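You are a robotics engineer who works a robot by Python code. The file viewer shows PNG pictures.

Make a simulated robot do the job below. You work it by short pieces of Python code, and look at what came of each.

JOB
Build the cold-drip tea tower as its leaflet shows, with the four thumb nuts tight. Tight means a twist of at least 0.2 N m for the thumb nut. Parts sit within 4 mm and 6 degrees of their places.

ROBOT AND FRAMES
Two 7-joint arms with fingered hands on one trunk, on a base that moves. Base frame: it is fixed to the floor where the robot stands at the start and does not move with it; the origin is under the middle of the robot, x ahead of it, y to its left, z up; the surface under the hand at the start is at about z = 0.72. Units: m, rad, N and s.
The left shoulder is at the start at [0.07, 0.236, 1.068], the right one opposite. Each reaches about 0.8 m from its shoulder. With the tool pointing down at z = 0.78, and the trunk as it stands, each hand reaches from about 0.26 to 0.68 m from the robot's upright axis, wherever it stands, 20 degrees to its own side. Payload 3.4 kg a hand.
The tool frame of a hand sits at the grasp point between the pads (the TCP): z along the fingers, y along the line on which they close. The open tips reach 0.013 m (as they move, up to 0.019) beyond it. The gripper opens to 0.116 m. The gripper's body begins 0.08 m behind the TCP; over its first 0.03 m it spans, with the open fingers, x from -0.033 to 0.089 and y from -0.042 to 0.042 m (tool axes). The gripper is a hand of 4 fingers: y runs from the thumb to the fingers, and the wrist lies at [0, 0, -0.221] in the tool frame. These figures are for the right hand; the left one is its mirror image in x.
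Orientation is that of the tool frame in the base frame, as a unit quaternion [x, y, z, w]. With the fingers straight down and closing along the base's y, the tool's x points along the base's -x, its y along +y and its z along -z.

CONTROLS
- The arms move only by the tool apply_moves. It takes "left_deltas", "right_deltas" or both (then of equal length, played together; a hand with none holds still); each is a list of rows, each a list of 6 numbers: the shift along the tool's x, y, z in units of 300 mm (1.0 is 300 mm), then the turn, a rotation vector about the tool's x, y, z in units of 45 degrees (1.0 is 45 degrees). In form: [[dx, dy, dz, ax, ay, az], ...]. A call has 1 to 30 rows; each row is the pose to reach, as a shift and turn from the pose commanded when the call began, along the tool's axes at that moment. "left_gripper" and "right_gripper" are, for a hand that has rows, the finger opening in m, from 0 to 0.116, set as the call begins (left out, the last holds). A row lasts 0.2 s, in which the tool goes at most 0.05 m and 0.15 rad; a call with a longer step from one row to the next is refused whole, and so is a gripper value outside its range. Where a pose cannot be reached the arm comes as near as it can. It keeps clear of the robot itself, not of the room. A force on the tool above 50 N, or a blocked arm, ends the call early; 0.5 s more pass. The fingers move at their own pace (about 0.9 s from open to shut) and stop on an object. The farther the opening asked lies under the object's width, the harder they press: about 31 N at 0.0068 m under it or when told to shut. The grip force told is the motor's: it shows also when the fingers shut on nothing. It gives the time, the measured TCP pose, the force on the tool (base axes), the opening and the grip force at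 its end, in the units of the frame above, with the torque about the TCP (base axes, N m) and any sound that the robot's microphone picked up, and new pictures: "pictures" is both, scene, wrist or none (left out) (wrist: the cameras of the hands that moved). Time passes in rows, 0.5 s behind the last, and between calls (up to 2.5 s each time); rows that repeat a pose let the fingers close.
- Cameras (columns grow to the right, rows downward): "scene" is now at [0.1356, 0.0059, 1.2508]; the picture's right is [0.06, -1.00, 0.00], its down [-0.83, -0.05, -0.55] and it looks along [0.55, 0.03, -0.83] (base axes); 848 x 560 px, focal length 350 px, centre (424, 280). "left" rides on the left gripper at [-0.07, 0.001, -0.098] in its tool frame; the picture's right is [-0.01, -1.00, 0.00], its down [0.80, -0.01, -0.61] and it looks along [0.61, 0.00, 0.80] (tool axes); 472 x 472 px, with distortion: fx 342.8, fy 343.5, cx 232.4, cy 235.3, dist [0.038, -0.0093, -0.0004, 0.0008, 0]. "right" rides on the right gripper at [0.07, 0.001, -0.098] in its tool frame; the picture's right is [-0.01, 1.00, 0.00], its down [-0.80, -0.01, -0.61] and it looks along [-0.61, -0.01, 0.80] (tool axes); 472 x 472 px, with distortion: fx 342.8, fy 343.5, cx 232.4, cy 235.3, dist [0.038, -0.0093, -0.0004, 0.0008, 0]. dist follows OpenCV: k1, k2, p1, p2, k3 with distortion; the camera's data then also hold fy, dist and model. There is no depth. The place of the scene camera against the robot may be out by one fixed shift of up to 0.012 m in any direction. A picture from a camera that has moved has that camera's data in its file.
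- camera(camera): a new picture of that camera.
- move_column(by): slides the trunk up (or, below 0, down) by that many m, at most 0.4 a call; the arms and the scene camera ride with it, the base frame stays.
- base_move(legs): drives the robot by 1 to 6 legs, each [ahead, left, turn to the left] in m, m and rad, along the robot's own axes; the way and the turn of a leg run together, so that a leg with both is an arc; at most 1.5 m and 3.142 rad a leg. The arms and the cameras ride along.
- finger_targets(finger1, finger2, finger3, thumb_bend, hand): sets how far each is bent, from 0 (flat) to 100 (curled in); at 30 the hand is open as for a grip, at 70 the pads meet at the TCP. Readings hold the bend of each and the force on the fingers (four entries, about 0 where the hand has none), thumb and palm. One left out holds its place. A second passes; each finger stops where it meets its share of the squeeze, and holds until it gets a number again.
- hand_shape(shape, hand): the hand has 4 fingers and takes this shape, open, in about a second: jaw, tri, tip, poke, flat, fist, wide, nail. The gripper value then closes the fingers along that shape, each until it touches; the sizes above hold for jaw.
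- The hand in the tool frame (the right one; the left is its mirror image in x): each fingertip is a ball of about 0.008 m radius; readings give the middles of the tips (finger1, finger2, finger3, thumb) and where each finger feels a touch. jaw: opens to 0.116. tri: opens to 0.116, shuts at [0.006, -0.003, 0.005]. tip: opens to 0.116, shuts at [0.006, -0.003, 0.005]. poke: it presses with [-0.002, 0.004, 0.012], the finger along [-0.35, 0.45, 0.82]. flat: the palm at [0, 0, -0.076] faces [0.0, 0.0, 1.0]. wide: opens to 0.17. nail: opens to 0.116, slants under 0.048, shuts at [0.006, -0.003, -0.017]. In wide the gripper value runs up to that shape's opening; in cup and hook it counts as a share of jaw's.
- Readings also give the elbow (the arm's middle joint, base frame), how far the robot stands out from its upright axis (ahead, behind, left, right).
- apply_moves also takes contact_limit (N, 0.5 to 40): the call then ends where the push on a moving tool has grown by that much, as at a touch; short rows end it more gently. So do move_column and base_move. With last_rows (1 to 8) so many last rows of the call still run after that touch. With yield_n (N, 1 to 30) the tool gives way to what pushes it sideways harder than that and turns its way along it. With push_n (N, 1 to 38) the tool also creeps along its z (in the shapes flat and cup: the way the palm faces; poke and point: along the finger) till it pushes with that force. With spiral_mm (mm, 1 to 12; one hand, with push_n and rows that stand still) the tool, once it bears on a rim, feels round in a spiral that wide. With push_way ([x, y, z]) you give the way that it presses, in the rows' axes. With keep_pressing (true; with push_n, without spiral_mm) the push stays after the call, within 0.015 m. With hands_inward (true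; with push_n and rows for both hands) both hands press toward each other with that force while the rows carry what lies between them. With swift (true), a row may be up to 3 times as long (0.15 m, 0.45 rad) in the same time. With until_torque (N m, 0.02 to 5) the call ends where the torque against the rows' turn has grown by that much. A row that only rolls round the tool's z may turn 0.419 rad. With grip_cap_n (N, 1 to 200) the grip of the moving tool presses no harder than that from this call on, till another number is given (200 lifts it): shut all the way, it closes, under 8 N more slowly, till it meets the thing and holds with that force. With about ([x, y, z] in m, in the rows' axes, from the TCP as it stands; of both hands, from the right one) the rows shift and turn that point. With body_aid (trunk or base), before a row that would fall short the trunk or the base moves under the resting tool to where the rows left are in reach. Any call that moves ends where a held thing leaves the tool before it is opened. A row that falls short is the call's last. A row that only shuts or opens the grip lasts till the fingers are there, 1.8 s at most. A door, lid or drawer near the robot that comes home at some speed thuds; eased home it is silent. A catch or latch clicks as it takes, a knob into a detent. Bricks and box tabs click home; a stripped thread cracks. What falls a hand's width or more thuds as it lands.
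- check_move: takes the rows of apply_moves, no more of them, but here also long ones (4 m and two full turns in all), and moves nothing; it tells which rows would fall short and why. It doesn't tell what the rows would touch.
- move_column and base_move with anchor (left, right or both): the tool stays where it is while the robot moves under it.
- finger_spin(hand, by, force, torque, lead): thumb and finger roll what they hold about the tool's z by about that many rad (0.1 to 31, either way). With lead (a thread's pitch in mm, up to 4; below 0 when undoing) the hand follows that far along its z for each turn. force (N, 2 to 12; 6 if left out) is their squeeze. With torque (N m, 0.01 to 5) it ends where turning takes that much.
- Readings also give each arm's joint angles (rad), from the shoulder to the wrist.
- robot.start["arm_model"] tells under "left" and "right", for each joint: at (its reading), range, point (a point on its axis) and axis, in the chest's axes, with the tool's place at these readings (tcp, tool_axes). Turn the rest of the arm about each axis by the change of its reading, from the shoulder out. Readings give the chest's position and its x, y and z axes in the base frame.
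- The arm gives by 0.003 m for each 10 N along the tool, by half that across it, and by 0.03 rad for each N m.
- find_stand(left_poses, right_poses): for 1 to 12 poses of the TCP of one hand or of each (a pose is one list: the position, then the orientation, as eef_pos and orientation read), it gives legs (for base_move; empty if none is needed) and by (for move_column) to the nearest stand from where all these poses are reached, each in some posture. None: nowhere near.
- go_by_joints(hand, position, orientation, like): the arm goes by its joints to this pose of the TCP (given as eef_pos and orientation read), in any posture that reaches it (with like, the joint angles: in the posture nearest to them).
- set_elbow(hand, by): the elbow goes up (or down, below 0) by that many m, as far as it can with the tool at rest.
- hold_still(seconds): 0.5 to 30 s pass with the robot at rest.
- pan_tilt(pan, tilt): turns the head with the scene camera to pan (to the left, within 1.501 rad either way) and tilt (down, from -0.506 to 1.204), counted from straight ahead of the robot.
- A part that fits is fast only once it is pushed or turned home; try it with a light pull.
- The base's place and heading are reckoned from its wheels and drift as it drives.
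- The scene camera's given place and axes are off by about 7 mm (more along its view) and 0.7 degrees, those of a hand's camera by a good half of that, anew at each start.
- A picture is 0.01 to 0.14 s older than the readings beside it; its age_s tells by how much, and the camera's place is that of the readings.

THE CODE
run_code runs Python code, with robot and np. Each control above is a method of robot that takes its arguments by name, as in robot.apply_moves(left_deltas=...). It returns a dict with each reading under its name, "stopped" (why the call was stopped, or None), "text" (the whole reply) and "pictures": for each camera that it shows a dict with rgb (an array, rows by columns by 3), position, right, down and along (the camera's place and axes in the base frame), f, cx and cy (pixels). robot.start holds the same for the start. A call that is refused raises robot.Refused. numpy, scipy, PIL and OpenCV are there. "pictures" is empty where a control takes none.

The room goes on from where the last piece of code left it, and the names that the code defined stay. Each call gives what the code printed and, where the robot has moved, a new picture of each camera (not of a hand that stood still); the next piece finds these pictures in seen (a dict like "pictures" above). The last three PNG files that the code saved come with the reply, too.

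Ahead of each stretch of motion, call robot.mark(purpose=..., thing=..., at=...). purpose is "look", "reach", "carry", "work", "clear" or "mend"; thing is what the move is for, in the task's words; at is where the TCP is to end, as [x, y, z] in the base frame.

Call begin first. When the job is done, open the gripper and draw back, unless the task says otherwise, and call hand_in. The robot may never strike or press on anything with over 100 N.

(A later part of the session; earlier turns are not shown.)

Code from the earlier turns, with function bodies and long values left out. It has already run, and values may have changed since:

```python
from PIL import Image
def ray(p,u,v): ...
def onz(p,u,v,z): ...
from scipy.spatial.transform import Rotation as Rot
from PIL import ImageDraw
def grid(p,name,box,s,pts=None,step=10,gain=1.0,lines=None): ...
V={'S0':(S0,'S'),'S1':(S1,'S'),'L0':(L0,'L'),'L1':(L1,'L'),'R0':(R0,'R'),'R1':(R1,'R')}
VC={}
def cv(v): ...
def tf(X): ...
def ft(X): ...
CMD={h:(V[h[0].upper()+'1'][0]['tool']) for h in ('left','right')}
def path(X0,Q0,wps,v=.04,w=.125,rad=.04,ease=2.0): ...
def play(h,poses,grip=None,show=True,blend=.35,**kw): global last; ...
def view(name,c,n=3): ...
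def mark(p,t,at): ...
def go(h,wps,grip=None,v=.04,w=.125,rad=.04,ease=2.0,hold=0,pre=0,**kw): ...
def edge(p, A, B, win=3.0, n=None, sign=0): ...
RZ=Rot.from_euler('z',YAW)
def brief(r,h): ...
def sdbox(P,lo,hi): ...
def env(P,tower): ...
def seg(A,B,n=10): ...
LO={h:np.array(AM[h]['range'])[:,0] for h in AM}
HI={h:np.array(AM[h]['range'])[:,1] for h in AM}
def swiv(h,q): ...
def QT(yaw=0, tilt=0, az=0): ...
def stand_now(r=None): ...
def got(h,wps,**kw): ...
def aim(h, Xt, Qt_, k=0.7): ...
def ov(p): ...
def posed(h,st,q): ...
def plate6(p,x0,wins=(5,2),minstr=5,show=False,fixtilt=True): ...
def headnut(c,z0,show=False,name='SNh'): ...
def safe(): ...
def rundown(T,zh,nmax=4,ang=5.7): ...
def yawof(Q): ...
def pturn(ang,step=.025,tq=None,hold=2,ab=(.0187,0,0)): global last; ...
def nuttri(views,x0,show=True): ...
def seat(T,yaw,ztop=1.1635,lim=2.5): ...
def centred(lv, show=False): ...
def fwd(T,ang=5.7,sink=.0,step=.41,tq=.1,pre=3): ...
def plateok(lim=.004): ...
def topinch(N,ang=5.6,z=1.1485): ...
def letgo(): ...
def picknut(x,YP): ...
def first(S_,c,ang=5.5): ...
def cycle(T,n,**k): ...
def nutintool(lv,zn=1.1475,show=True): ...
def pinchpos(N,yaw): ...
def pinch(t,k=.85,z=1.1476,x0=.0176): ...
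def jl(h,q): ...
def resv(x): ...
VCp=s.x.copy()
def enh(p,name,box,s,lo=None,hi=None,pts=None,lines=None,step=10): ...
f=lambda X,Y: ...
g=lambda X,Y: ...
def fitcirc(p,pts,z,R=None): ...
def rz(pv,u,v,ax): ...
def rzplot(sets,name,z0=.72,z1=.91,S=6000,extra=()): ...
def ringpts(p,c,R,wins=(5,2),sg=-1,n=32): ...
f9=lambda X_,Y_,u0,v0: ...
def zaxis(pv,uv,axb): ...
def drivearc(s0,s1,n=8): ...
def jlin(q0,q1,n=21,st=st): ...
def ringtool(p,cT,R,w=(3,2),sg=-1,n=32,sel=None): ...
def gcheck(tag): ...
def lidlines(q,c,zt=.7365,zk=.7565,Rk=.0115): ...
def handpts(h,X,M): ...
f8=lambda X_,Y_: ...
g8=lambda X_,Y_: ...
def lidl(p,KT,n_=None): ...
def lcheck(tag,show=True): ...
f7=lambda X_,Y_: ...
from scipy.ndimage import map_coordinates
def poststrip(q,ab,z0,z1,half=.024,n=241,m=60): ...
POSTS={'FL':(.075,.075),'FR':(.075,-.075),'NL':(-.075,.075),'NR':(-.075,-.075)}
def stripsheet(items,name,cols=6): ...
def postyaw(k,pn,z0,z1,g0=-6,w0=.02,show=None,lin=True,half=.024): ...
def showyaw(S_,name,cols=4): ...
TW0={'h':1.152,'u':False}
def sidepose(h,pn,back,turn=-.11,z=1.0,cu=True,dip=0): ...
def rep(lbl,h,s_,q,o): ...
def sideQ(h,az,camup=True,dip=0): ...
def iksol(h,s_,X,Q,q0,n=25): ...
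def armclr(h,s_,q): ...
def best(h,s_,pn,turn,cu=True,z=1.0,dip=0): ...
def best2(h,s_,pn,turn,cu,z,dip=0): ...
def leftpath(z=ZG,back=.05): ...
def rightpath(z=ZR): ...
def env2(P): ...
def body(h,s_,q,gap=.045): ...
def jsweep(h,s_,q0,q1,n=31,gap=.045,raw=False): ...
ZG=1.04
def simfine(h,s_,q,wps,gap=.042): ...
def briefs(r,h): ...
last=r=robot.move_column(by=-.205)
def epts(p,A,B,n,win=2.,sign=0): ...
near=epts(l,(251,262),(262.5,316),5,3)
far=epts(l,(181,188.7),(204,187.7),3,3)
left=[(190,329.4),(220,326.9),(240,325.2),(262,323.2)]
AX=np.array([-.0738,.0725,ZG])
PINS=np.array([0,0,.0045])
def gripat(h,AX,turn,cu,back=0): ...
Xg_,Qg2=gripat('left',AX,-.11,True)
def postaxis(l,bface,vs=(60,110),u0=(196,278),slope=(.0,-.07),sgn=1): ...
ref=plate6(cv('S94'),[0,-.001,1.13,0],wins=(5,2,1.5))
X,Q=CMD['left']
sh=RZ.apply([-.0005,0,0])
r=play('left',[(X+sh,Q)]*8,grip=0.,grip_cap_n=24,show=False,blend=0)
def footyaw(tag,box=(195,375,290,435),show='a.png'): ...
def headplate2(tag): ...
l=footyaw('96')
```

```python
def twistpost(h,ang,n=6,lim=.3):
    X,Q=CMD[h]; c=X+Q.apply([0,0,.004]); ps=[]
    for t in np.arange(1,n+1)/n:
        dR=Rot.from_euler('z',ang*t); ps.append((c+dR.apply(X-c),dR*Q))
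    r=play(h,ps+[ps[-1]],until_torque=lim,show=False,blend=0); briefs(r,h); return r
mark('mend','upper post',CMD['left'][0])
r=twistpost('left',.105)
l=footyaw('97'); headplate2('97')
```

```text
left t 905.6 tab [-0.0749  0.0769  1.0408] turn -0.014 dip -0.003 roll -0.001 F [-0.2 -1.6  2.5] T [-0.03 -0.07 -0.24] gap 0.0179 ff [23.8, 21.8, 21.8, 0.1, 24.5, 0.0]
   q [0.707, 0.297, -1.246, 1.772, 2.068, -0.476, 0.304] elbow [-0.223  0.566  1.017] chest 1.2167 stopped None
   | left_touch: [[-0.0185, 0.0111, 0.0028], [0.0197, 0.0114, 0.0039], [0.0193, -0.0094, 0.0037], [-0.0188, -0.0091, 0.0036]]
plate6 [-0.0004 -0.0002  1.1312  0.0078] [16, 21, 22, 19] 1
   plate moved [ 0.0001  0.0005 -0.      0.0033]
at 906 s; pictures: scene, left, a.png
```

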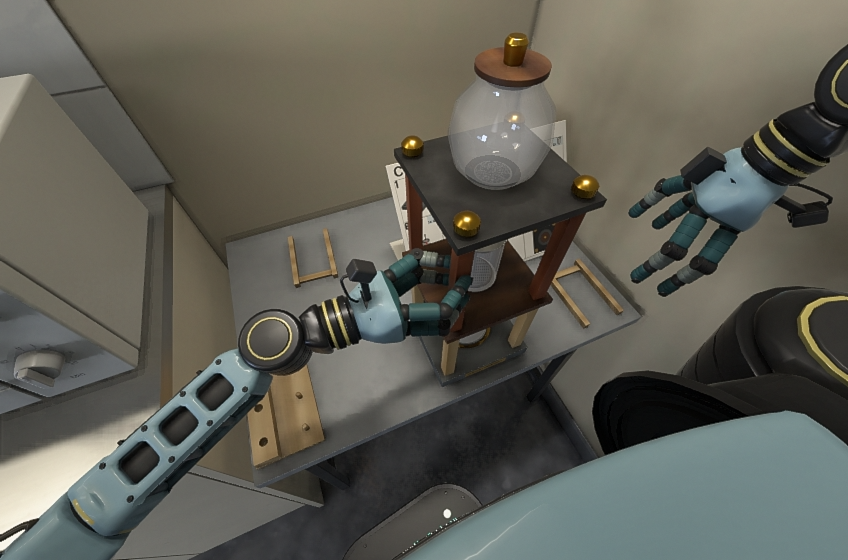

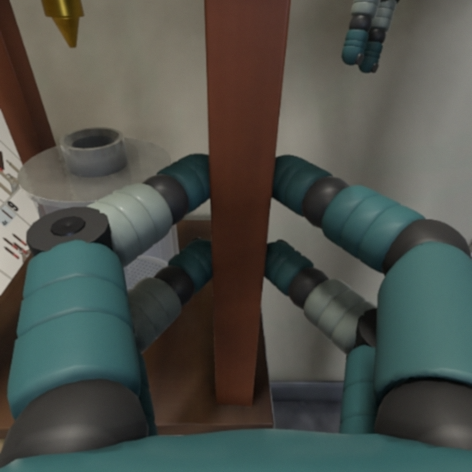

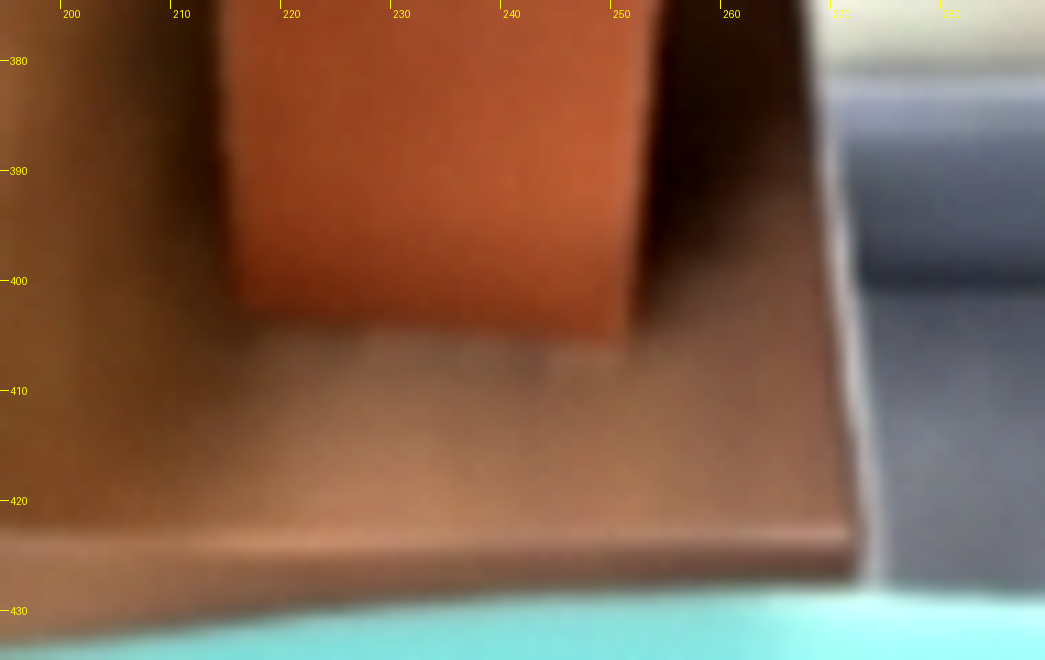

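```python
def footmeas(k,fA,fB,pA,pB,z=.924,show=None):
    l=cv(k); q=dict(l); a=l['rgb'].astype(float)
    q['rgb']=np.repeat((128+200*(a[...,1]+a[...,2]-1.1*a[...,0])/(a.sum(2)+10))[...,None],3,2)   # redness of the post against the plate
    F=[e for e in epts(q,fA,fB,6,2.5)]; F2=[e for e in epts(l,fA,fB,6,2.)]
    # the plate's edge shows as a bright line
    P=[]
    for t in np.linspace(0,1,12):
        c=np.array(pA)+(np.array(pB)-np.array(pA))*t; vv=c[1]+np.arange(-2.5,2.51,.1); sl=(pB[1]-pA[1])/(pB[0]-pA[0])
        pr=np.mean([map_coordinates(a.sum(2),[vv+sl*du,np.full_like(vv,c[0]+du)],order=3) for du in(-2,-1,0,1,2)],0); w_=np.maximum(pr-(pr.max()*.6+.4*max(pr[0],pr[-1])),0); P.append((c[0],(vv*w_).sum()/w_.sum()))
    ang=lambda E:np.degrees(np.polyfit(*np.array([tf(onz(l,*e,z))[:2] for e in E]).T,1)[0])
    print(k,'foot %.1f / %.1f plate %.1f -> post %.1f'%(ang(F),ang(F2),ang(P),(ang(F)+ang(F2))/2-ang(P)))
    if show: enh(l,show,(int(min(fA[0],pA[0]))-10,int(fA[1])-25,int(max(fB[0],pB[0]))+15,int(max(pA[1],pB[1]))+10),11,pts=F+P)
footmeas('L96',(221,404.5),(251,405.2),(215,426.2),(270,420.5))
footmeas('L97',(219,403.5),(249,406),(212,423.5),(268,423.2),show='a.png')
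```

```text
L96 foot -7.0 / -6.6 plate -0.4 -> post -6.4
L97 foot -3.9 / -2.2 plate 0.6 -> post -3.7
at 906 s; pictures: a.png
```

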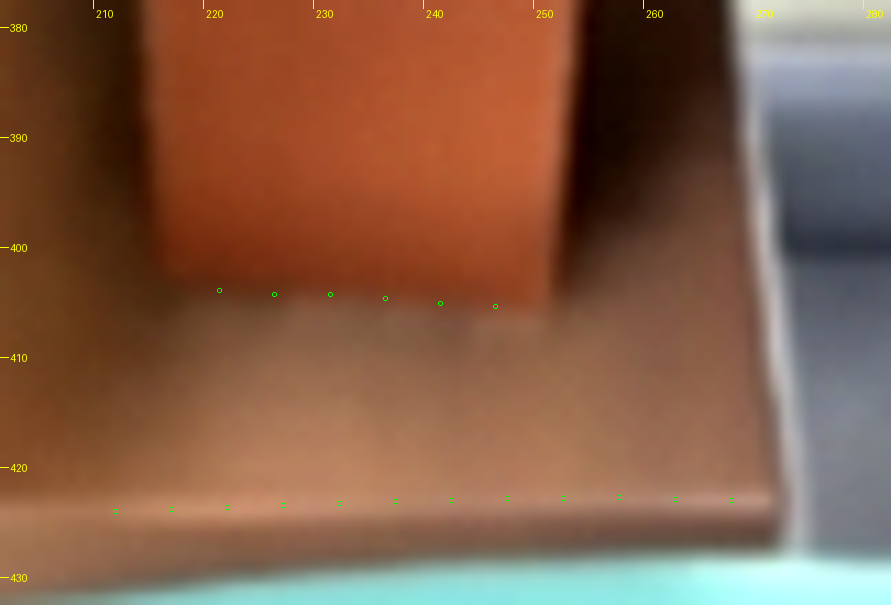

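```python
r=twistpost('left',.06,n=4,lim=.1); print(r.get('left_mean force'))
l=footyaw('98'); headplate2('98')
```

```text
left t 906.8 tab [-0.0754  0.0766  1.0415] turn 0.046 dip -0.003 roll -0.001 F [-1.5 -0.6  1.7] T [-0.06 -0.03 -0.31] gap 0.0181 ff [24.4, 22.4, 22.5, 0.1, 25.5, 0.0]
   q [0.716, 0.319, -1.285, 1.817, 2.016, -0.38, 0.358] elbow [-0.223  0.572  1.02 ] chest 1.2167 stopped None
   | left_touch: [[-0.0188, 0.0112, 0.004], [0.0181, 0.011, 0.0043], [0.0189, -0.0083, 0.0044], [-0.0191, -0.0088, 0.0044]]
None
plate6 [-0.0001  0.0001  1.1314  0.0137] [16, 21, 22, 18] 2
   plate moved [0.0005 0.0008 0.0001 0.0093]
at 907 s; pictures: scene, left, a.png
```

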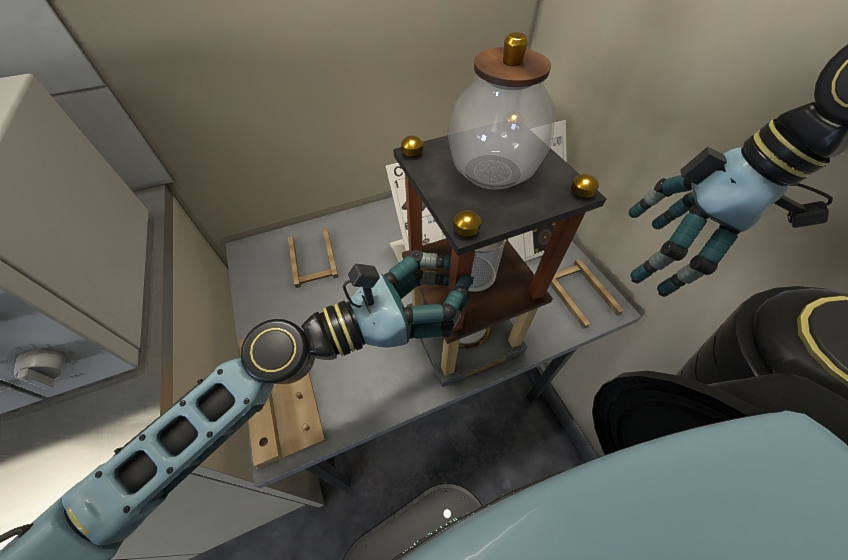

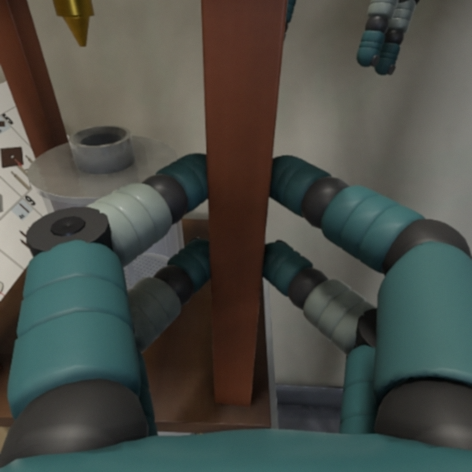

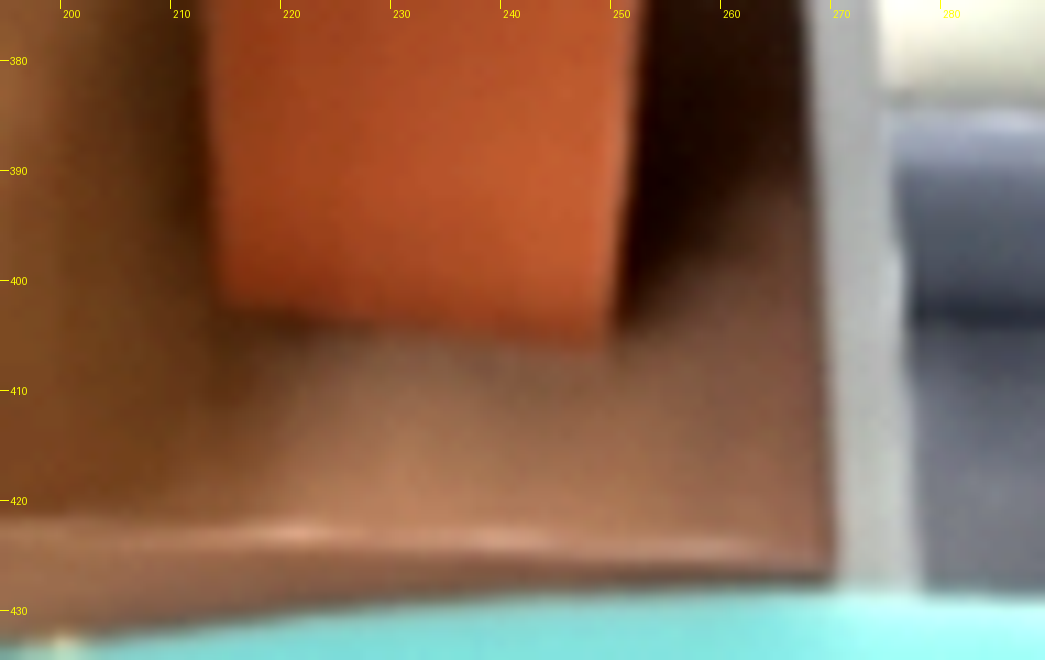

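```python
footmeas('L98',(217,402.8),(247,406),(212,422.6),(264,424.6))
X,Q=CMD['left']
r=play('left',[(X,Q)]*3,grip=.042,show=False,blend=0); briefs(r,'left')
l=footyaw('99'); headplate2('99')
```

```text
L98 foot -1.7 / -4.6 plate 1.4 -> post -4.5
left t 908.4 tab [-0.0735  0.0777  1.0393] turn 0.057 dip -0.001 roll -0.003 F [-0.4  0.  -0.1] T [0.03 0.03 0.01] gap 0.0412 ff [0.1, 0.0, 0.0, 0.0, 0.0, 0.0]
   q [0.719, 0.325, -1.292, 1.822, 2.009, -0.363, 0.368] elbow [-0.225  0.573  1.022] chest 1.2167 stopped None
plate6 [-0.0003 -0.0006  1.1311  0.0052] [15, 21, 22, 18] 1
   plate moved [ 0.0003  0.0001 -0.0001  0.0007]
at 908 s; pictures: scene, left, a.png
```

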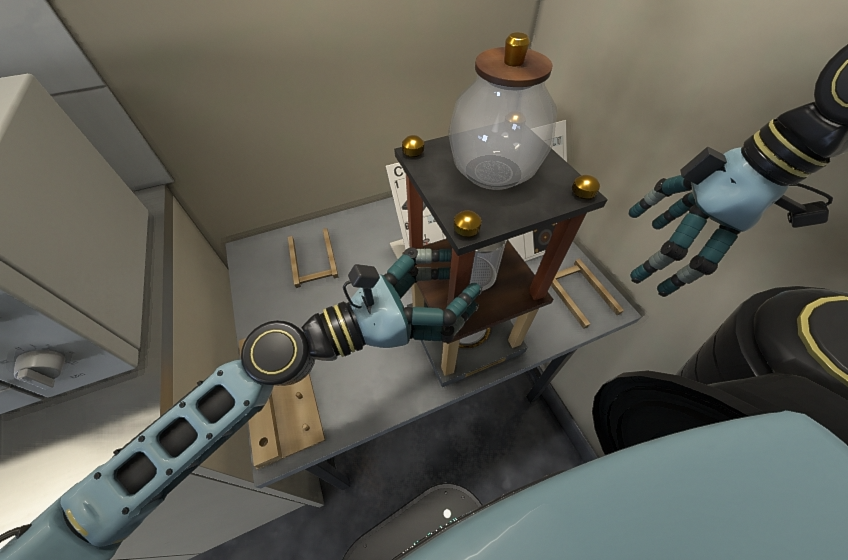

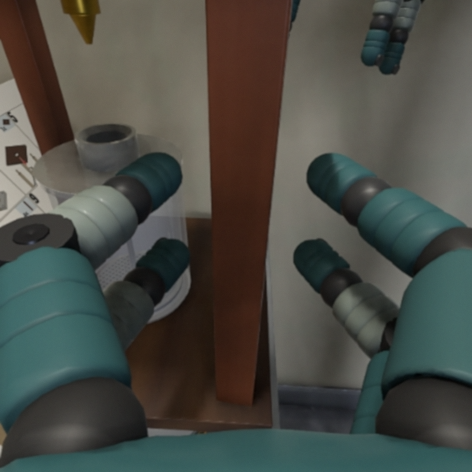

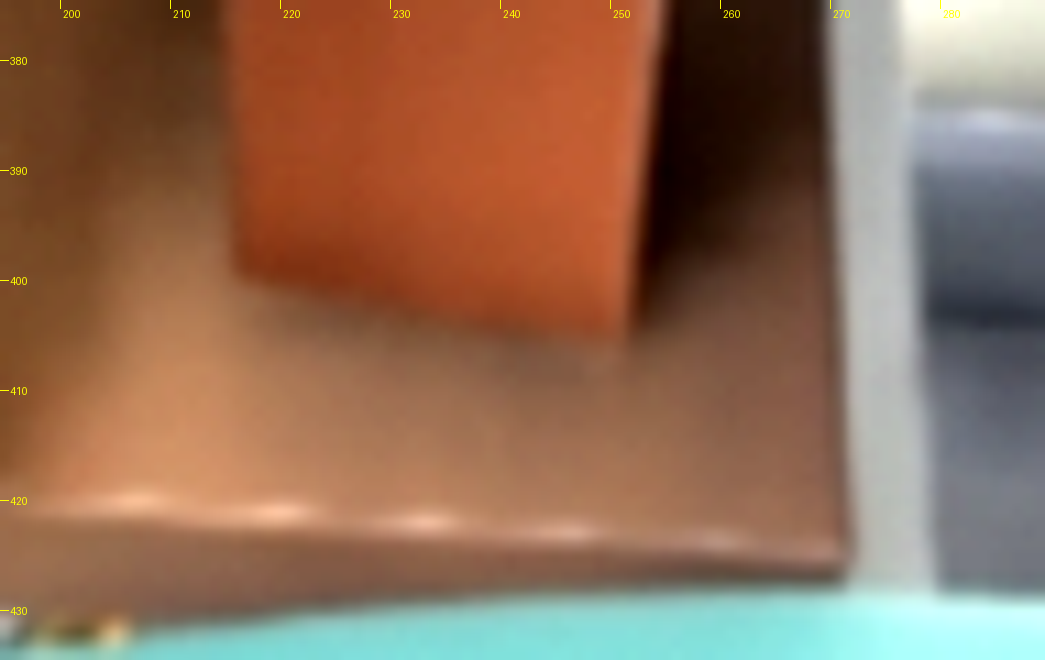

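```python
footmeas('L99',(219,400.3),(249,405.6),(204,420.2),(264,424.2))
footmeas('L95',(222,402),(252,402.6),(216,423.5),(271,417.3))
footmeas('L94',(221,313),(244,313.4),(195,329),(260,323.3))
POSTS0=dict(POSTS); POSTS['NL']=(-.0738,.0725)
M=Image.new('RGB',(1450,4*300),'white'); d=ImageDraw.Draw(M); PR={}
for i,k in enumerate(('L95','L96','L98','L99')):
    im,ss,az,D=poststrip(cv(k),POSTS['NL'],1.075,1.10,half=.018,n=1441,m=120); pr=im.mean(0); PR[k]=(ss,pr,az,D)
    M.paste(Image.fromarray(np.clip(im*1.8,0,255).astype(np.uint8)),(0,i*300))
    for c,col in enumerate(('red','green','blue')): d.line([(j,i*300+295-v*1.1) for j,v in enumerate(pr[:,c])],fill=col)
    for s_ in np.arange(-.017,.0171,.001): x_=(s_+.018)/.036*1440; d.line([x_,i*300+120,x_,i*300+127],fill=0); d.text((x_-6,i*300+128),'%d'%round(s_*1e3),fill=0)
    d.text((5,i*300+280),'%s az %.2f D %.4f'%(k,np.degrees(az),D),fill=0)
M.save('a.png')
```

```text
L99 foot -6.9 / -5.6 plate -0.1 -> post -6.1
L95 foot -8.2 / -4.4 plate -0.4 -> post -5.9
L94 foot -10.2 / -2.4 plate -1.0 -> post -5.3
at 908 s; pictures: a.png
```

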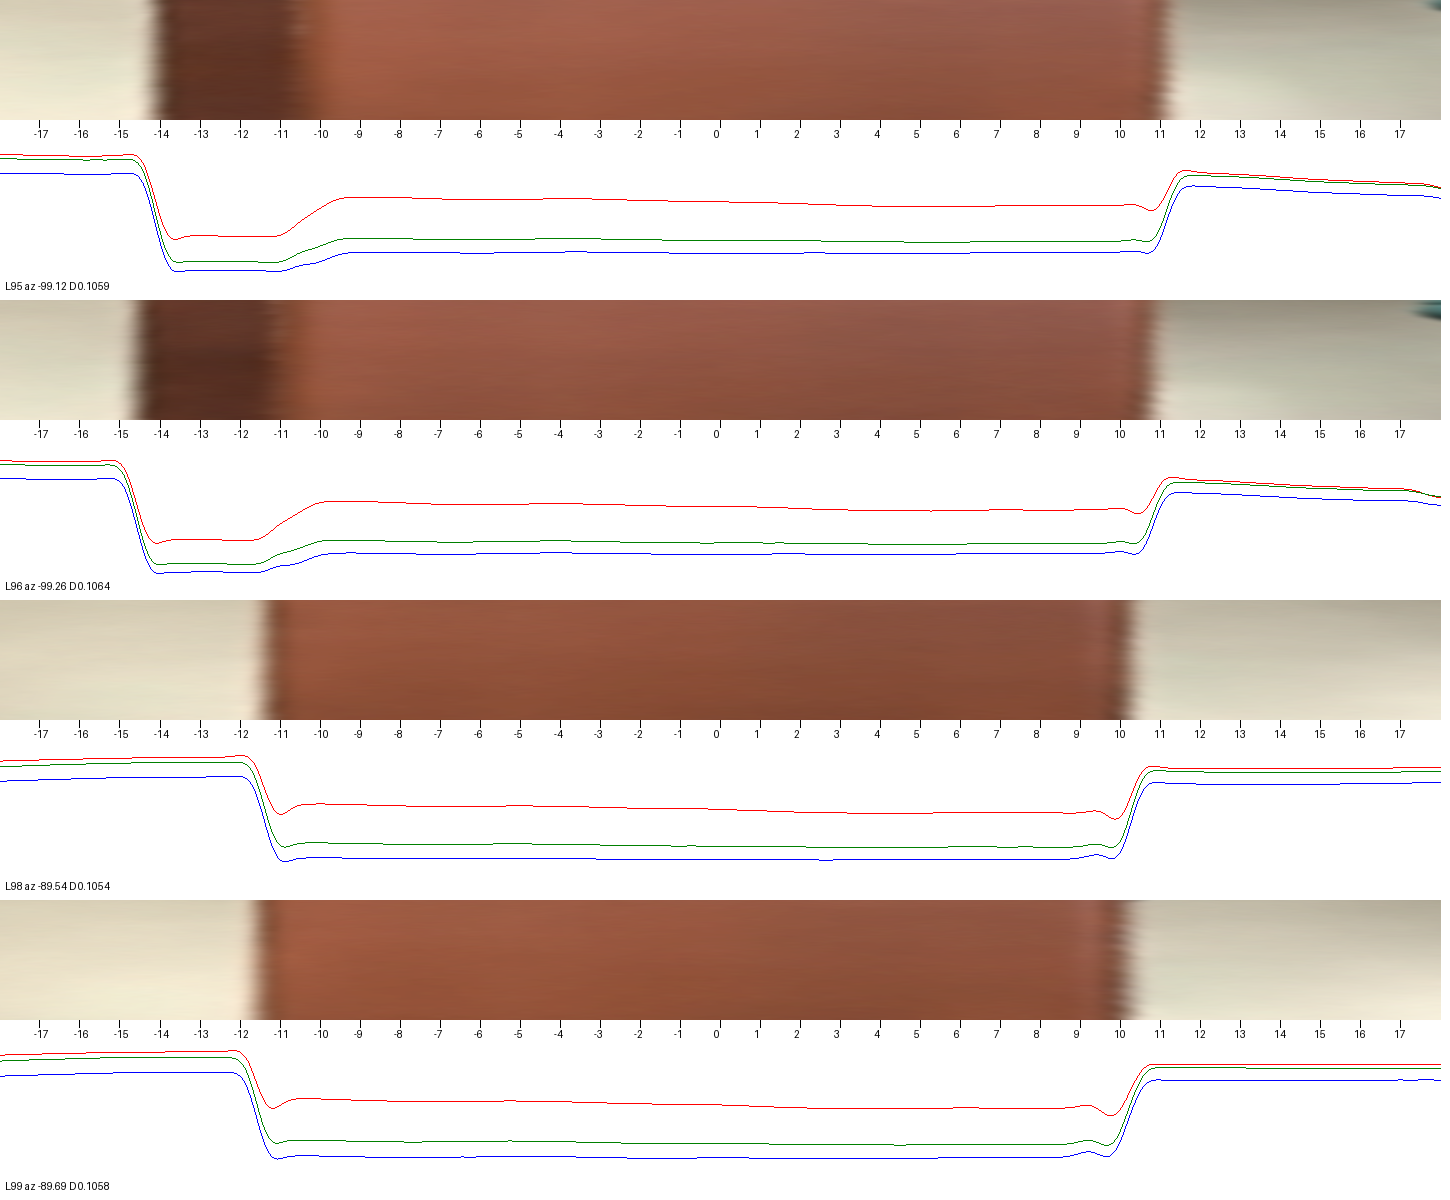

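```python
POSTS.update(POSTS0)
GP=np.array([[1.131,.034],[1.15,.05],[1.186,.058],[1.21,.052],[1.233,.034],[1.249,.033],[1.2495,.036],[1.256,.036],[1.2565,.011],[1.277,.011]])
GZ=np.linspace(1.131,1.277,150); GR=np.interp(GZ,GP[:,0],GP[:,1])
def env2(P):
    P=np.atleast_2d(P); D=env(P,TW0); D.pop('tower')
    D['plates']=np.minimum.reduce([sdbox(P,[-.095,-.095,z0],[.095,.095,z1]) for z0,z1 in((.72,.747),(.915,.927),(1.12,1.1315))])
    D['posts']=np.minimum.reduce([sdbox(P,[a-.011,b-.011,.72],[a+.011,b+.011,1.13]) for a,b in POSTS.values()])
    r_=np.linalg.norm(P[:,:2]-[.002,-.002],axis=1)
    D['globe']=np.sqrt(np.maximum(r_[:,None]-GR[None],0)**2+(P[:,2:3]-GZ[None])**2).min(1)
    D['cyl']=np.sqrt(np.maximum(r_-.038,0)**2+np.maximum(P[:,2]-1.045,0)**2)
    D['handle']=sdbox(P,[-.03,.55,.92],[.05,1,1.18])
    return D
def body(h,s_,q,gap=.045):
    X,Q,(S,E,W)=posed(h,s_,q); s=1 if h=='right' else -1; y=gap/2+.008; yk=.036+gap*.3
    L=[[0,0,-.16,.042],[0,.012,-.105,.033],[0,-.012,-.105,.033],[s*.072,0,-.105,.024],[s*.045,0,-.135,.02],[-s*.038,0,-.135,.026]]
    L+=[[a,b*yy,z,r_] for a in(-.019,.019) for b in(-1,1) for yy,z,r_ in((y,.0045,.008),((y+yk)/2,-.02,.009),(yk,-.043,.012),(.033,-.075,.013))]
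    L=np.array(L)
    return np.vstack([seg(S,E),seg(E,W),X+Q.apply(L[:,:3])]),np.concatenate([np.full(10,.07),[.07,.065,.055,.05,.045,.045,.045,.045,.045,.048],L[:,3]]),X
def simfine(h,s_,q,wps,gap=.042,other=None,rad=.03,lbl='',quiet=False):
    X,Q,_=posed(h,s_,q); out={'err':0,'jl':9}; R2=Rot.from_euler('z',s_[2]).as_matrix(); o=np.array([s_[0],s_[1],s_[3]])
    for X1,Q1 in path(X,Q,wps,v=.02,w=.1,rad=rad,ease=0):
        q,e=iksol(h,s_,X1,Q1,q,n=3); out['err']=max(out['err'],e); out['jl']=min(out['jl'],np.minimum(q-LO[h],HI[h]-q).min()); P,R_,_=body(h,s_,q,gap)
        for k,v in env2(P).items(): out[k]=min(out.get(k,9),(v-R_).min())
        loc=(P[16:]-o)@R2; out['chest']=min(out.get('chest',9),(np.minimum(sdbox(loc,[-.1,-.16,-.15],[.13,.16,.09]),np.linalg.norm(loc-[.03,0,.2],axis=1)-.11)-R_[16:]).min())
        if other is not None: out['arm']=min(out.get('arm',9),(np.linalg.norm(P[:,None]-other[0][None],axis=2)-R_[:,None]-other[1][None]).min())
    if not quiet: print('  ',lbl,' '.join('%s %.3f'%kv for kv in out.items() if kv[1]<.06 or kv[0]=='jl'),q.round(2),'E',posed(h,s_,q)[2][1].round(2))
    return q
def nutpose(h,pn,phi,z=1.1475,N=None,out=0):
    N=np.array(POSTS[pn])+[.001,-.002] if N is None else np.array(N[:2]); az=np.arctan2(*POSTS[pn][::-1])+phi     # camera side points to az
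    yaw=az+np.pi if h=='right' else az; a0=np.arctan2(*POSTS[pn][::-1])
    return np.array([*(N+.0185*np.array([np.cos(az),np.sin(az)])+out*np.array([np.cos(a0),np.sin(a0)])),z]),QT(yaw)
st=stand_now(); qL=np.array(last['left_joint angles']); qR=np.array(last['right_joint angles']); oth=body('left',st,qL)[:2]; print(st)
wR=[(np.array([-.15,-.11,1.16]),QT(.35,.15,.6)),(np.array([-.145,.03,1.19]),QT(-.55)),nutpose('right','NL',-.2,1.18)]
q=simfine('right',st,qR,wR,gap=.07,other=oth,lbl='to NL',rad=.05)
q=simfine('right',st,q,[nutpose('right','NL',-.2)],other=oth,lbl='down')
q=simfine('right',st,q,[nutpose('right','NL',a) for a in(.1,.35,.55,.2,-.2,-.55)],gap=.027,other=oth,lbl='turn',rad=.001)
qF=simfine('left',st,qL,[sidepose('left','NL',.05,0,ZG),sidepose('left','FL',.05,-.11,ZG),sidepose('left','FL',0,-.11,ZG)],lbl='left to FL',rad=.015); othF=body('left',st,qF)[:2]
q=simfine('right',st,q,[nutpose('right','NL',-.3,1.19),(np.array([-.05,.135,1.19]),QT(-1.35)),(np.array([.05,.135,1.19]),QT(-2.0)),nutpose('right','FL',-.2,1.18)],other=othF,lbl='to FL')
q=simfine('right',st,q,[nutpose('right','FL',-.2)],other=othF,lbl='down')
q=simfine('right',st,q,[nutpose('right','FL',a) for a in(.1,.35,.55,.2,-.2,-.55)],gap=.027,other=othF,lbl='turn',rad=.001)
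```

```text
(np.float64(-0.4295950673397369), np.float64(0.23858039958467198), np.float64(0.1502175441963905), 1.2167)
   to NL err 0.000 jl 0.028 plates 0.036 posts 0.041 globe 0.040 arm 0.053 [ 0.08  2.54  0.44  2.22  2.63 -1.33  0.26] E [-0.3  -0.13  1.45]
   down err 0.000 jl 0.025 plates 0.003 posts 0.011 globe 0.032 arm 0.037 [ 0.04  2.54  0.41  2.29  2.58 -1.22  0.29] E [-0.29 -0.13  1.45]
   turn err 0.000 jl 0.011 plates 0.003 posts 0.006 globe 0.021 arm 0.040 [ 0.02  2.55  0.42  2.27  2.58 -1.22  0.63] E [-0.28 -0.12  1.45]
   left to FL err 0.000 jl 0.279 plates 0.053 posts 0.009 cyl 0.046 handle 0.060 [ 0.96 -0.12 -1.02  0.8   2.32 -1.06 -0.05] E [-0.16  0.46  1.08]
   to FL err 0.000 jl 0.000 plates 0.020 posts 0.025 globe 0.028 arm 0.052 [-0.58  2.56  0.71  1.52  2.36 -1.49  1.68] E [-0.16 -0.1   1.41]
   down err 0.000 jl 0.015 plates 0.003 posts 0.010 globe 0.031 arm 0.041 [-0.61  2.54  0.68  1.59  2.33 -1.41  1.7 ] E [-0.15 -0.1   1.4 ]
   turn err 0.000 jl 0.005 plates 0.003 posts 0.006 globe 0.020 arm 0.043 [-0.58  2.56  0.63  1.58  2.36 -1.39  2.02] E [-0.16 -0.1   1.4 ]
at 908 s; pictures: none, as the robot has not moved
```

```python
import inspect, time
from PIL import Image
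s=view('c0','scene'); VC['c0']=VCp
l=view('l0','left'); r_=view('r0','right')
Image.fromarray(V['c0'][0]['rgb']).save('a.png')
Image.fromarray(np.hstack([V['l0'][0]['rgb'],V['r0'][0]['rgb']])).resize((1888,944),Image.LANCZOS).save('b.png')
briefs(last,'left'); brief(last,'right')
```

```text
left t 908.4 tab [-0.0735  0.0777  1.0393] turn 0.057 dip -0.001 roll -0.003 F [-0.4  0.  -0.1] T [0.03 0.03 0.01] gap 0.0412 ff [0.1, 0.0, 0.0, 0.0, 0.0, 0.0]
   q [0.719, 0.325, -1.292, 1.822, 2.009, -0.363, 0.368] elbow [-0.225  0.573  1.022] chest 1.2167 stopped None
right t 908.4 tab [-0.1328 -0.1677  1.0645] lean [0.188 0.233] yaw 0.851 F [0.5, 0.2, -0.2] T [-0.01, 0.01, -0.04] gap 0.0992 ff [0.1, 0.0, 0.1, 0.0, 0.1, 0.0]
   q [1.435, 2.443, -1.297, 2.325, 1.998, -1.429, -2.379] elbow(tab) [-0.482 -0.207  1.253] chest [-0.0147, 0.2996, 1.2167]
at 908 s; pictures: a.png, b.png
```

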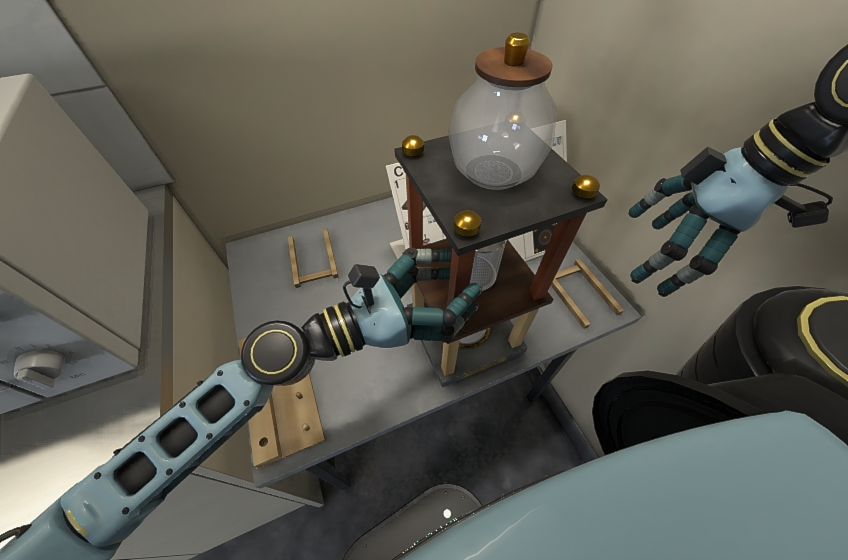

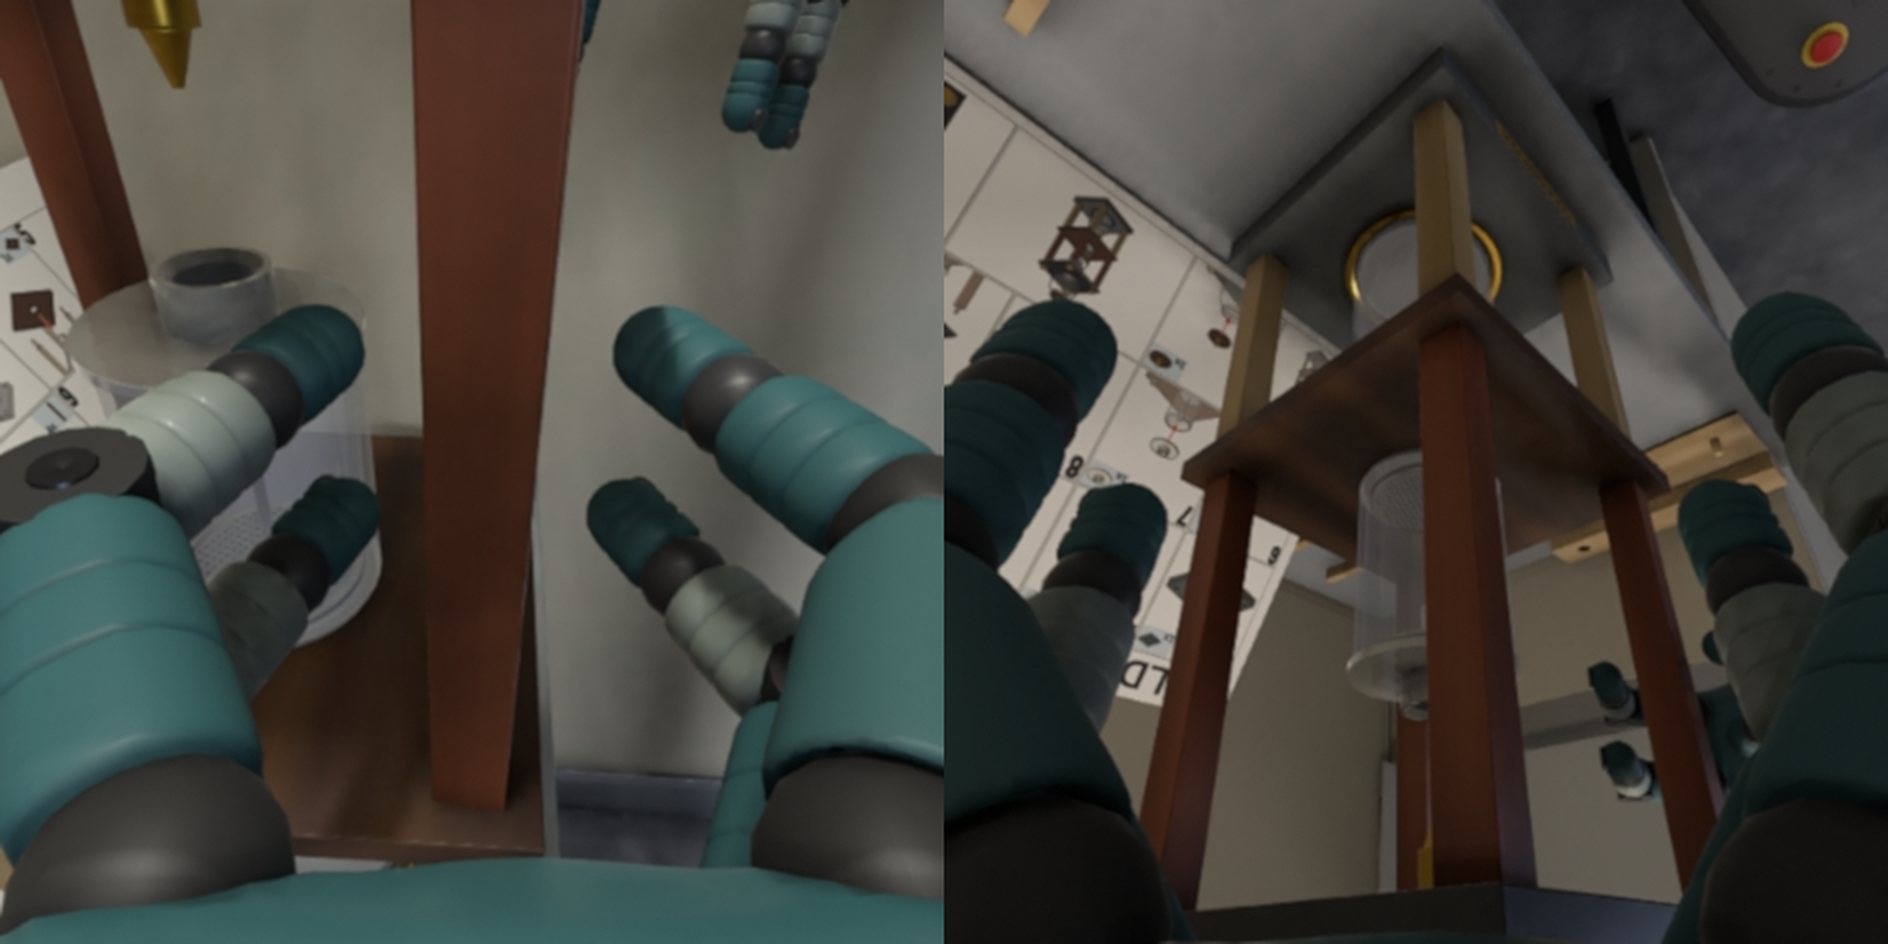

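```python
sD=stand_now(); print(sD)
qL=np.array(last['left_joint angles']); qR=np.array(last['right_joint angles'])
print(posed('right',sD if len(sD)==4 else [*sD,1.2167],qR))
```

```text
(np.float64(-0.4295950673397369), np.float64(0.23858039958467198), np.float64(0.1502175441963905), 1.2167)
(array([-0.1327, -0.1692,  1.0644]), Rotation.from_matrix(array([[-0.6284, -0.7536,  0.1928],
                            [-0.7172,  0.6573,  0.2314],
                            [-0.3011,  0.0071, -0.9536]])), array([[-0.3251,  0.0142,  1.2168],
       [-0.4825, -0.2089,  1.2497],
       [-0.179 , -0.221 ,  1.2755]]))
at 908 s; pictures: none, as the robot has not moved
```

```python
rng=np.random.default_rng(1)
def sols(h,s_,X,Q,n=120,other=None,gap=.042):
    out=[]
    for i in range(n):
        q0=LO[h]+rng.random(7)*(HI[h]-LO[h]); q,e=iksol(h,s_,X,Q,q0,n=40)
        if e>5e-4: continue
        P,R_,_=body(h,s_,q,gap); c=min((v-R_).min() for k,v in env2(P).items() if k not in('plates','posts'))
        cg=(env2(P[:20])['globe']-R_[:20]).min()
        out.append((swiv(h,q),np.minimum(q-LO[h],HI[h]-q).min(),c,cg,q))
    return sorted(out,key=lambda t:(t[4][1]>1.571,t[4][5]>0,t[0]))
for pn in('NL','FL'):
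    X,Q=nutpose('right',pn,0); print(pn,X,yawof(RZ*Q))
    prev=None
    for sw,jl,c,cg,q in sols('right',sD,X,Q):
        if jl>.1 and (prev is None or np.abs(q-prev).max()>.25): print('  sw %.2f jl %.2f clr %.3f armglobe %.3f'%(sw,jl,c,cg),q.round(2),posed('right',sD,q)[2][1].round(2)); prev=q
```

```text
NL [-0.0871  0.0861  1.1475] -0.7853981633974485
  sw -0.06 jl 0.13 clr 0.032 armglobe 0.066 [ 1.85  1.1  -1.28  2.3   2.05 -1.88  0.66] [-0.15 -0.19  1.27]
  sw 0.12 jl 0.21 clr 0.032 armglobe 0.080 [ 2.22  1.12 -1.67  2.3   2.11 -1.74  0.58] [-0.18 -0.2   1.3 ]
  sw 0.35 jl 0.21 clr 0.032 armglobe 0.094 [ 2.67  1.05 -2.14  2.3   2.22 -1.58  0.47] [-0.21 -0.2   1.35]
  sw 0.31 jl 0.21 clr 0.032 armglobe 0.091 [ 2.6   1.07 -2.06  2.3  -0.94  1.61 -2.65] [-0.2  -0.2   1.34]
  sw 0.30 jl 0.21 clr 0.032 armglobe 0.091 [-0.56  2.07  1.09  2.3  -0.95  1.61 -2.65] [-0.2  -0.2   1.34]
  sw 0.62 jl 0.18 clr 0.032 armglobe 0.098 [-0.15  2.27  0.65  2.3  -0.78  1.4  -2.83] [-0.25 -0.18  1.4 ]
FL [0.0891 0.0861 1.1475] -2.3561944901923453
  sw 0.04 jl 0.21 clr 0.013 armglobe 0.013 [ 1.95  0.83 -1.62  1.6   1.84 -1.8   1.73] [-0.11 -0.14  1.29]
  sw 0.25 jl 0.35 clr 0.029 armglobe 0.029 [ 2.18  0.8  -1.92  1.6   1.99 -1.66  1.68] [-0.12 -0.13  1.33]
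  sw 0.50 jl 0.32 clr 0.031 armglobe 0.048 [ 2.41  0.7  -2.25  1.6   2.17 -1.51  1.6 ] [-0.14 -0.12  1.37]
  sw -0.10 jl 0.12 clr 0.002 armglobe 0.002 [ 1.81  0.82 -1.42  1.6  -1.39  1.89 -1.39] [-0.1  -0.13  1.27]
  sw 0.17 jl 0.29 clr 0.023 armglobe 0.023 [ 2.1   0.81 -1.81  1.6  -1.21  1.71 -1.44] [-0.12 -0.14  1.32]
  sw 0.42 jl 0.42 clr 0.031 armglobe 0.042 [ 2.34  0.74 -2.15  1.6  -1.03  1.56 -1.51] [-0.13 -0.13  1.36]
  sw 0.50 jl 0.13 clr 0.031 armglobe 0.048 [-0.74  2.44  0.9   1.6  -0.97  1.51 -1.54] [-0.14 -0.12  1.37]
at 908 s; pictures: none, as the robot has not moved
```

```python
PL,RL,_=body('left',sD,qL,.041)
qN=np.array([2.25,1.1,-1.7,2.3,2.12,-1.7,.57])
def jsw(h,s_,q0,q1,other,n=41,gap=.06):
    out={}; tr=[]
    R2=Rot.from_euler('z',s_[2]).as_matrix(); o=np.array([s_[0],s_[1],s_[3]])
    for t in np.linspace(0,1,n):
        P,R_,X=body(h,s_,q0+t*(q1-q0),gap); tr.append(X)
        for k,v in env2(P).items(): out[k]=min(out.get(k,9),(v-R_).min())
        loc=(P[16:]-o)@R2; out['chest']=min(out.get('chest',9),(np.minimum(sdbox(loc,[-.1,-.16,-.15],[.13,.16,.09]),np.linalg.norm(loc-[.03,0,.2],axis=1)-.11)-R_[16:]).min())
        if other is not None: out['arm']=min(out.get('arm',9),(np.linalg.norm(P[:,None]-other[0][None],axis=2)-R_[:,None]-other[1][None]).min())
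    return ' '.join('%s %.3f'%kv for kv in out.items() if kv[1]<.07),np.array(tr)
for z in(1.19,1.22):
  for out in(0,.03):
    X,Q=nutpose('right','NL',-.2,z,out=out); q1,e=iksol('right',sD,X,Q,qN)
    s,tr=jsw('right',sD,qR,q1,(PL,RL)); print(z,out,q1.round(2),s); 
print(tr[::5].round(3))
# cartesian variants
for lbl,w in dict(
 A=[((-.14,-.14,1.17),QT(.45,.15,.6)),((-.15,-.02,1.20),QT(-.3)),((-.13,.06,1.19),QT(-.8))],
 B=[((-.09,-.17,1.17),QT(.5,.1,.6)),((-.13,-.05,1.20),QT(-.2)),((-.13,.06,1.19),QT(-.8))],
 C=[((-.05,-.19,1.15),QT(.6,.1,.6)),((-.06,-.14,1.2),QT(.3)),((-.14,-.03,1.20),QT(-.3)),((-.13,.06,1.19),QT(-.8))],
 D=[((-.14,-.14,1.17),QT(.45,.0,.6)),((-.15,-.02,1.20),QT(-.3,.25,-2.5)),((-.13,.06,1.19),QT(-.8))]).items():
    simfine('right',sD,qR,w+[nutpose('right','NL',-.2,1.18)],gap=.05,other=(PL,RL),lbl=lbl)
```

```text
1.19 0 [ 2.33  1.06 -1.67  2.19  2.21 -1.8   0.76] plates -0.017 posts -0.016 globe -0.022 cyl 0.047 arm 0.060
1.19 0.03 [ 2.35  1.   -1.65  2.23  2.27 -1.76  0.85] plates -0.018 posts -0.016 globe -0.022 cyl 0.045 arm 0.048
1.22 0 [ 2.37  1.02 -1.64  2.11  2.27 -1.86  0.75] plates -0.014 posts -0.019 globe -0.015 cyl 0.055
1.22 0.03 [ 2.39  0.97 -1.62  2.15  2.32 -1.82  0.84] plates -0.015 posts -0.017 globe -0.012 cyl 0.054
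[[-0.133 -0.169  1.064]
 [-0.101 -0.123  1.074]
 [-0.078 -0.077  1.092]
 [-0.065 -0.034  1.114]
 [-0.061  0.005  1.138]
 [-0.065  0.04   1.163]
 [-0.075  0.069  1.185]
 [-0.089  0.092  1.204]
 [-0.105  0.11   1.22 ]]
   A err 0.000 jl 0.021 plates 0.036 posts 0.041 globe 0.040 arm 0.055 [ 0.08  2.54  0.44  2.22  2.63 -1.32  0.26] E [-0.3  -0.13  1.45]
   B err 0.000 jl 0.024 plates 0.031 posts 0.040 globe 0.037 arm 0.055 [ 0.08  2.54  0.44  2.22  2.63 -1.33  0.26] E [-0.3  -0.13  1.45]
   C err 0.000 jl 0.006 plates 0.036 posts 0.041 globe 0.032 arm 0.055 [ 0.09  2.56  0.43  2.22  2.64 -1.32  0.25] E [-0.3  -0.12  1.45]
   D err 0.000 jl 0.007 plates 0.036 posts 0.041 globe 0.040 arm 0.055 [ 0.09  2.56  0.43  2.22  2.65 -1.32  0.24] E [-0.3  -0.12  1.45]
at 908 s; pictures: none, as the robot has not moved
```

```python
res=[]
for a in(-.14,-.17,-.2):
  for b in(-.14,-.08,-.03):
    for z in(1.18,1.22):
      for yw in(.6,.1):
        q1=simfine('right',sD,qR,[((a,b,z),QT(yw))],gap=.06,other=(PL,RL),quiet=True)
        if np.linalg.norm(posed('right',sD,q1)[0]-[a,b,z])>.002: continue
        for zt,out in((1.20,.01),(1.22,.03)):
            X,Q=nutpose('right','NL',-.2,zt,out=out); q2,e=iksol('right',sD,X,Q,qN)
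            d,sink,c=jsweep('right',sD,q1,q2,n=15,gap=.05,raw=True)
            res.append((c,a,b,z,yw,zt,out,d,sink,q1))
res.sort(key=lambda t:-t[0])
for t in res[:25]: print(np.round(t[:9],3),t[9].round(2))
```

```text
[ 0.063 -0.2   -0.03   1.22   0.6    1.22   0.03   0.02   0.001] [ 0.99  2.27 -0.08  2.42  2.62 -1.84 -1.42]
[ 0.06  -0.2   -0.03   1.22   0.1    1.22   0.03   0.023  0.001] [ 0.97  2.44 -0.11  2.42  2.67 -1.77 -1.07]
[ 0.051 -0.17  -0.03   1.22   0.6    1.22   0.03   0.016  0.005] [ 0.84  2.1   0.01  2.36  2.51 -1.87 -1.32]
[ 0.049 -0.17  -0.03   1.22   0.1    1.22   0.03   0.019  0.004] [ 0.84  2.29 -0.04  2.36  2.57 -1.77 -0.97]
[ 0.049 -0.2   -0.03   1.22   0.6    1.2    0.01   0.019  0.   ] [ 0.99  2.27 -0.08  2.42  2.62 -1.84 -1.42]
[ 0.048 -0.2   -0.08   1.22   0.6    1.22   0.03   0.03   0.012] [ 1.14  2.37 -0.32  2.37  2.51 -1.9  -1.65]
[ 0.047 -0.17  -0.03   1.18   0.1    1.22   0.03   0.011  0.   ] [ 0.95  2.14 -0.18  2.48  2.44 -1.76 -0.86]
[ 0.046 -0.2   -0.03   1.22   0.1    1.2    0.01   0.023  0.   ] [ 0.97  2.44 -0.11  2.42  2.67 -1.77 -1.07]
[ 0.044 -0.17  -0.03   1.22   0.6    1.2    0.01   0.016  0.   ] [ 0.84  2.1   0.01  2.36  2.51 -1.87 -1.32]
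[ 0.043 -0.17  -0.03   1.18   0.6    1.22   0.03   0.01   0.   ] [ 0.99  2.02 -0.2   2.48  2.41 -1.83 -1.27]
[ 0.042 -0.2   -0.08   1.18   0.1    1.22   0.03   0.027  0.002] [ 1.14  2.51 -0.45  2.49  2.47 -1.74 -1.26]
[ 0.04  -0.2   -0.08   1.22   0.1    1.22   0.03   0.032  0.014] [ 1.07  2.51 -0.32  2.37  2.55 -1.82 -1.27]
[ 0.04  -0.2   -0.08   1.18   0.6    1.22   0.03   0.025  0.001] [ 1.22  2.39 -0.47  2.49  2.43 -1.82 -1.66]
[ 0.039 -0.2   -0.08   1.22   0.6    1.2    0.01   0.027  0.   ] [ 1.14  2.37 -0.32  2.37  2.51 -1.9  -1.65]
[ 0.039 -0.17  -0.03   1.22   0.1    1.2    0.01   0.019  0.   ] [ 0.84  2.29 -0.04  2.36  2.57 -1.77 -0.97]
[ 0.038 -0.17  -0.08   1.22   0.6    1.22   0.03   0.026  0.013] [ 1.04  2.21 -0.27  2.31  2.42 -1.91 -1.56]
[ 0.038 -0.17  -0.03   1.18   0.1    1.2    0.01   0.009  0.   ] [ 0.95  2.14 -0.18  2.48  2.44 -1.76 -0.86]
[ 0.036 -0.14  -0.03   1.22   0.6    1.22   0.03   0.014  0.008] [ 0.61  1.92  0.2   2.29  2.39 -1.94 -1.22]
[ 0.036 -0.17  -0.03   1.18   0.6    1.2    0.01   0.007  0.   ] [ 0.99  2.02 -0.2   2.48  2.41 -1.83 -1.27]
[ 0.035 -0.14  -0.03   1.22   0.1    1.22   0.03   0.016  0.008] [ 0.68  2.14  0.06  2.29  2.46 -1.8  -0.88]
[ 0.034 -0.14  -0.03   1.18   0.6    1.22   0.03   0.009  0.   ] [ 0.85  1.78 -0.09  2.4   2.28 -1.94 -1.15]
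[ 0.034 -0.14  -0.03   1.18   0.1    1.22   0.03   0.012  0.   ] [ 0.78  2.02 -0.09  2.4   2.35 -1.78 -0.81]
[ 0.033 -0.17  -0.08   1.22   0.6    1.2    0.01   0.024  0.001] [ 1.04  2.21 -0.27  2.31  2.42 -1.91 -1.56]
[ 0.032 -0.14  -0.03   1.22   0.6    1.2    0.01   0.014  0.   ] [ 0.61  1.92  0.2   2.29  2.39 -1.94 -1.22]
[ 0.032 -0.17  -0.08   1.18   0.6    1.22   0.03   0.023  0.002] [ 1.14  2.23 -0.45  2.43  2.34 -1.83 -1.57]
at 908 s; pictures: none, as the robot has not moved
```

```python
w=[((-.165,-.14,1.15),QT(.6,.12,.8)),((-.175,-.06,1.205),QT(.2))]
simfine('right',sD,qR,w,gap=.099,other=(PL,RL))
mark('mend','thumb nut (near left), to square its upper post',ft(w[-1][0]))
r=got('right',w,grip=.042,v=.03,w=.11)
qR=np.array(r['right_joint angles']); sD=stand_now(); print(sD); briefs(r,'left')
```

```text
err 0.000 jl 0.102 [ 0.97  2.38 -0.25  2.39  2.5  -1.76 -1.22] E [-0.44 -0.2   1.35]
right t 911.5 tab [-0.1744 -0.0589  1.208 ] lean [ 0.003 -0.008] yaw 0.200 F [0.0, -0.1, -0.3] T [-0.02, -0.03, 0.0] gap 0.0414 ff [0.0, 0.0, 0.1, 0.0, 0.1, 0.1]
   q [0.997, 2.295, -0.239, 2.384, 2.478, -1.805, -1.157] elbow(tab) [-0.424 -0.211  1.339] chest [-0.0142, 0.3002, 1.2177]
(np.float64(-0.42918735458074764), np.float64(0.2392465604557515), np.float64(0.1502175441963905), 1.2177)
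left t 911.5 tab [-0.0734  0.0776  1.0392] turn 0.055 dip -0.002 roll -0.002 F [-0.9 -0.2  0.5] T [ 0.03 -0.02 -0.01] gap 0.0412 ff [0.1, 0.0, 0.0, 0.0, 0.0, 0.1]
   q [0.719, 0.323, -1.292, 1.82, 2.009, -0.363, 0.368] elbow [-0.221  0.571  1.02 ] chest 1.2177 stopped None
at 911 s; pictures: scene, right, left
```

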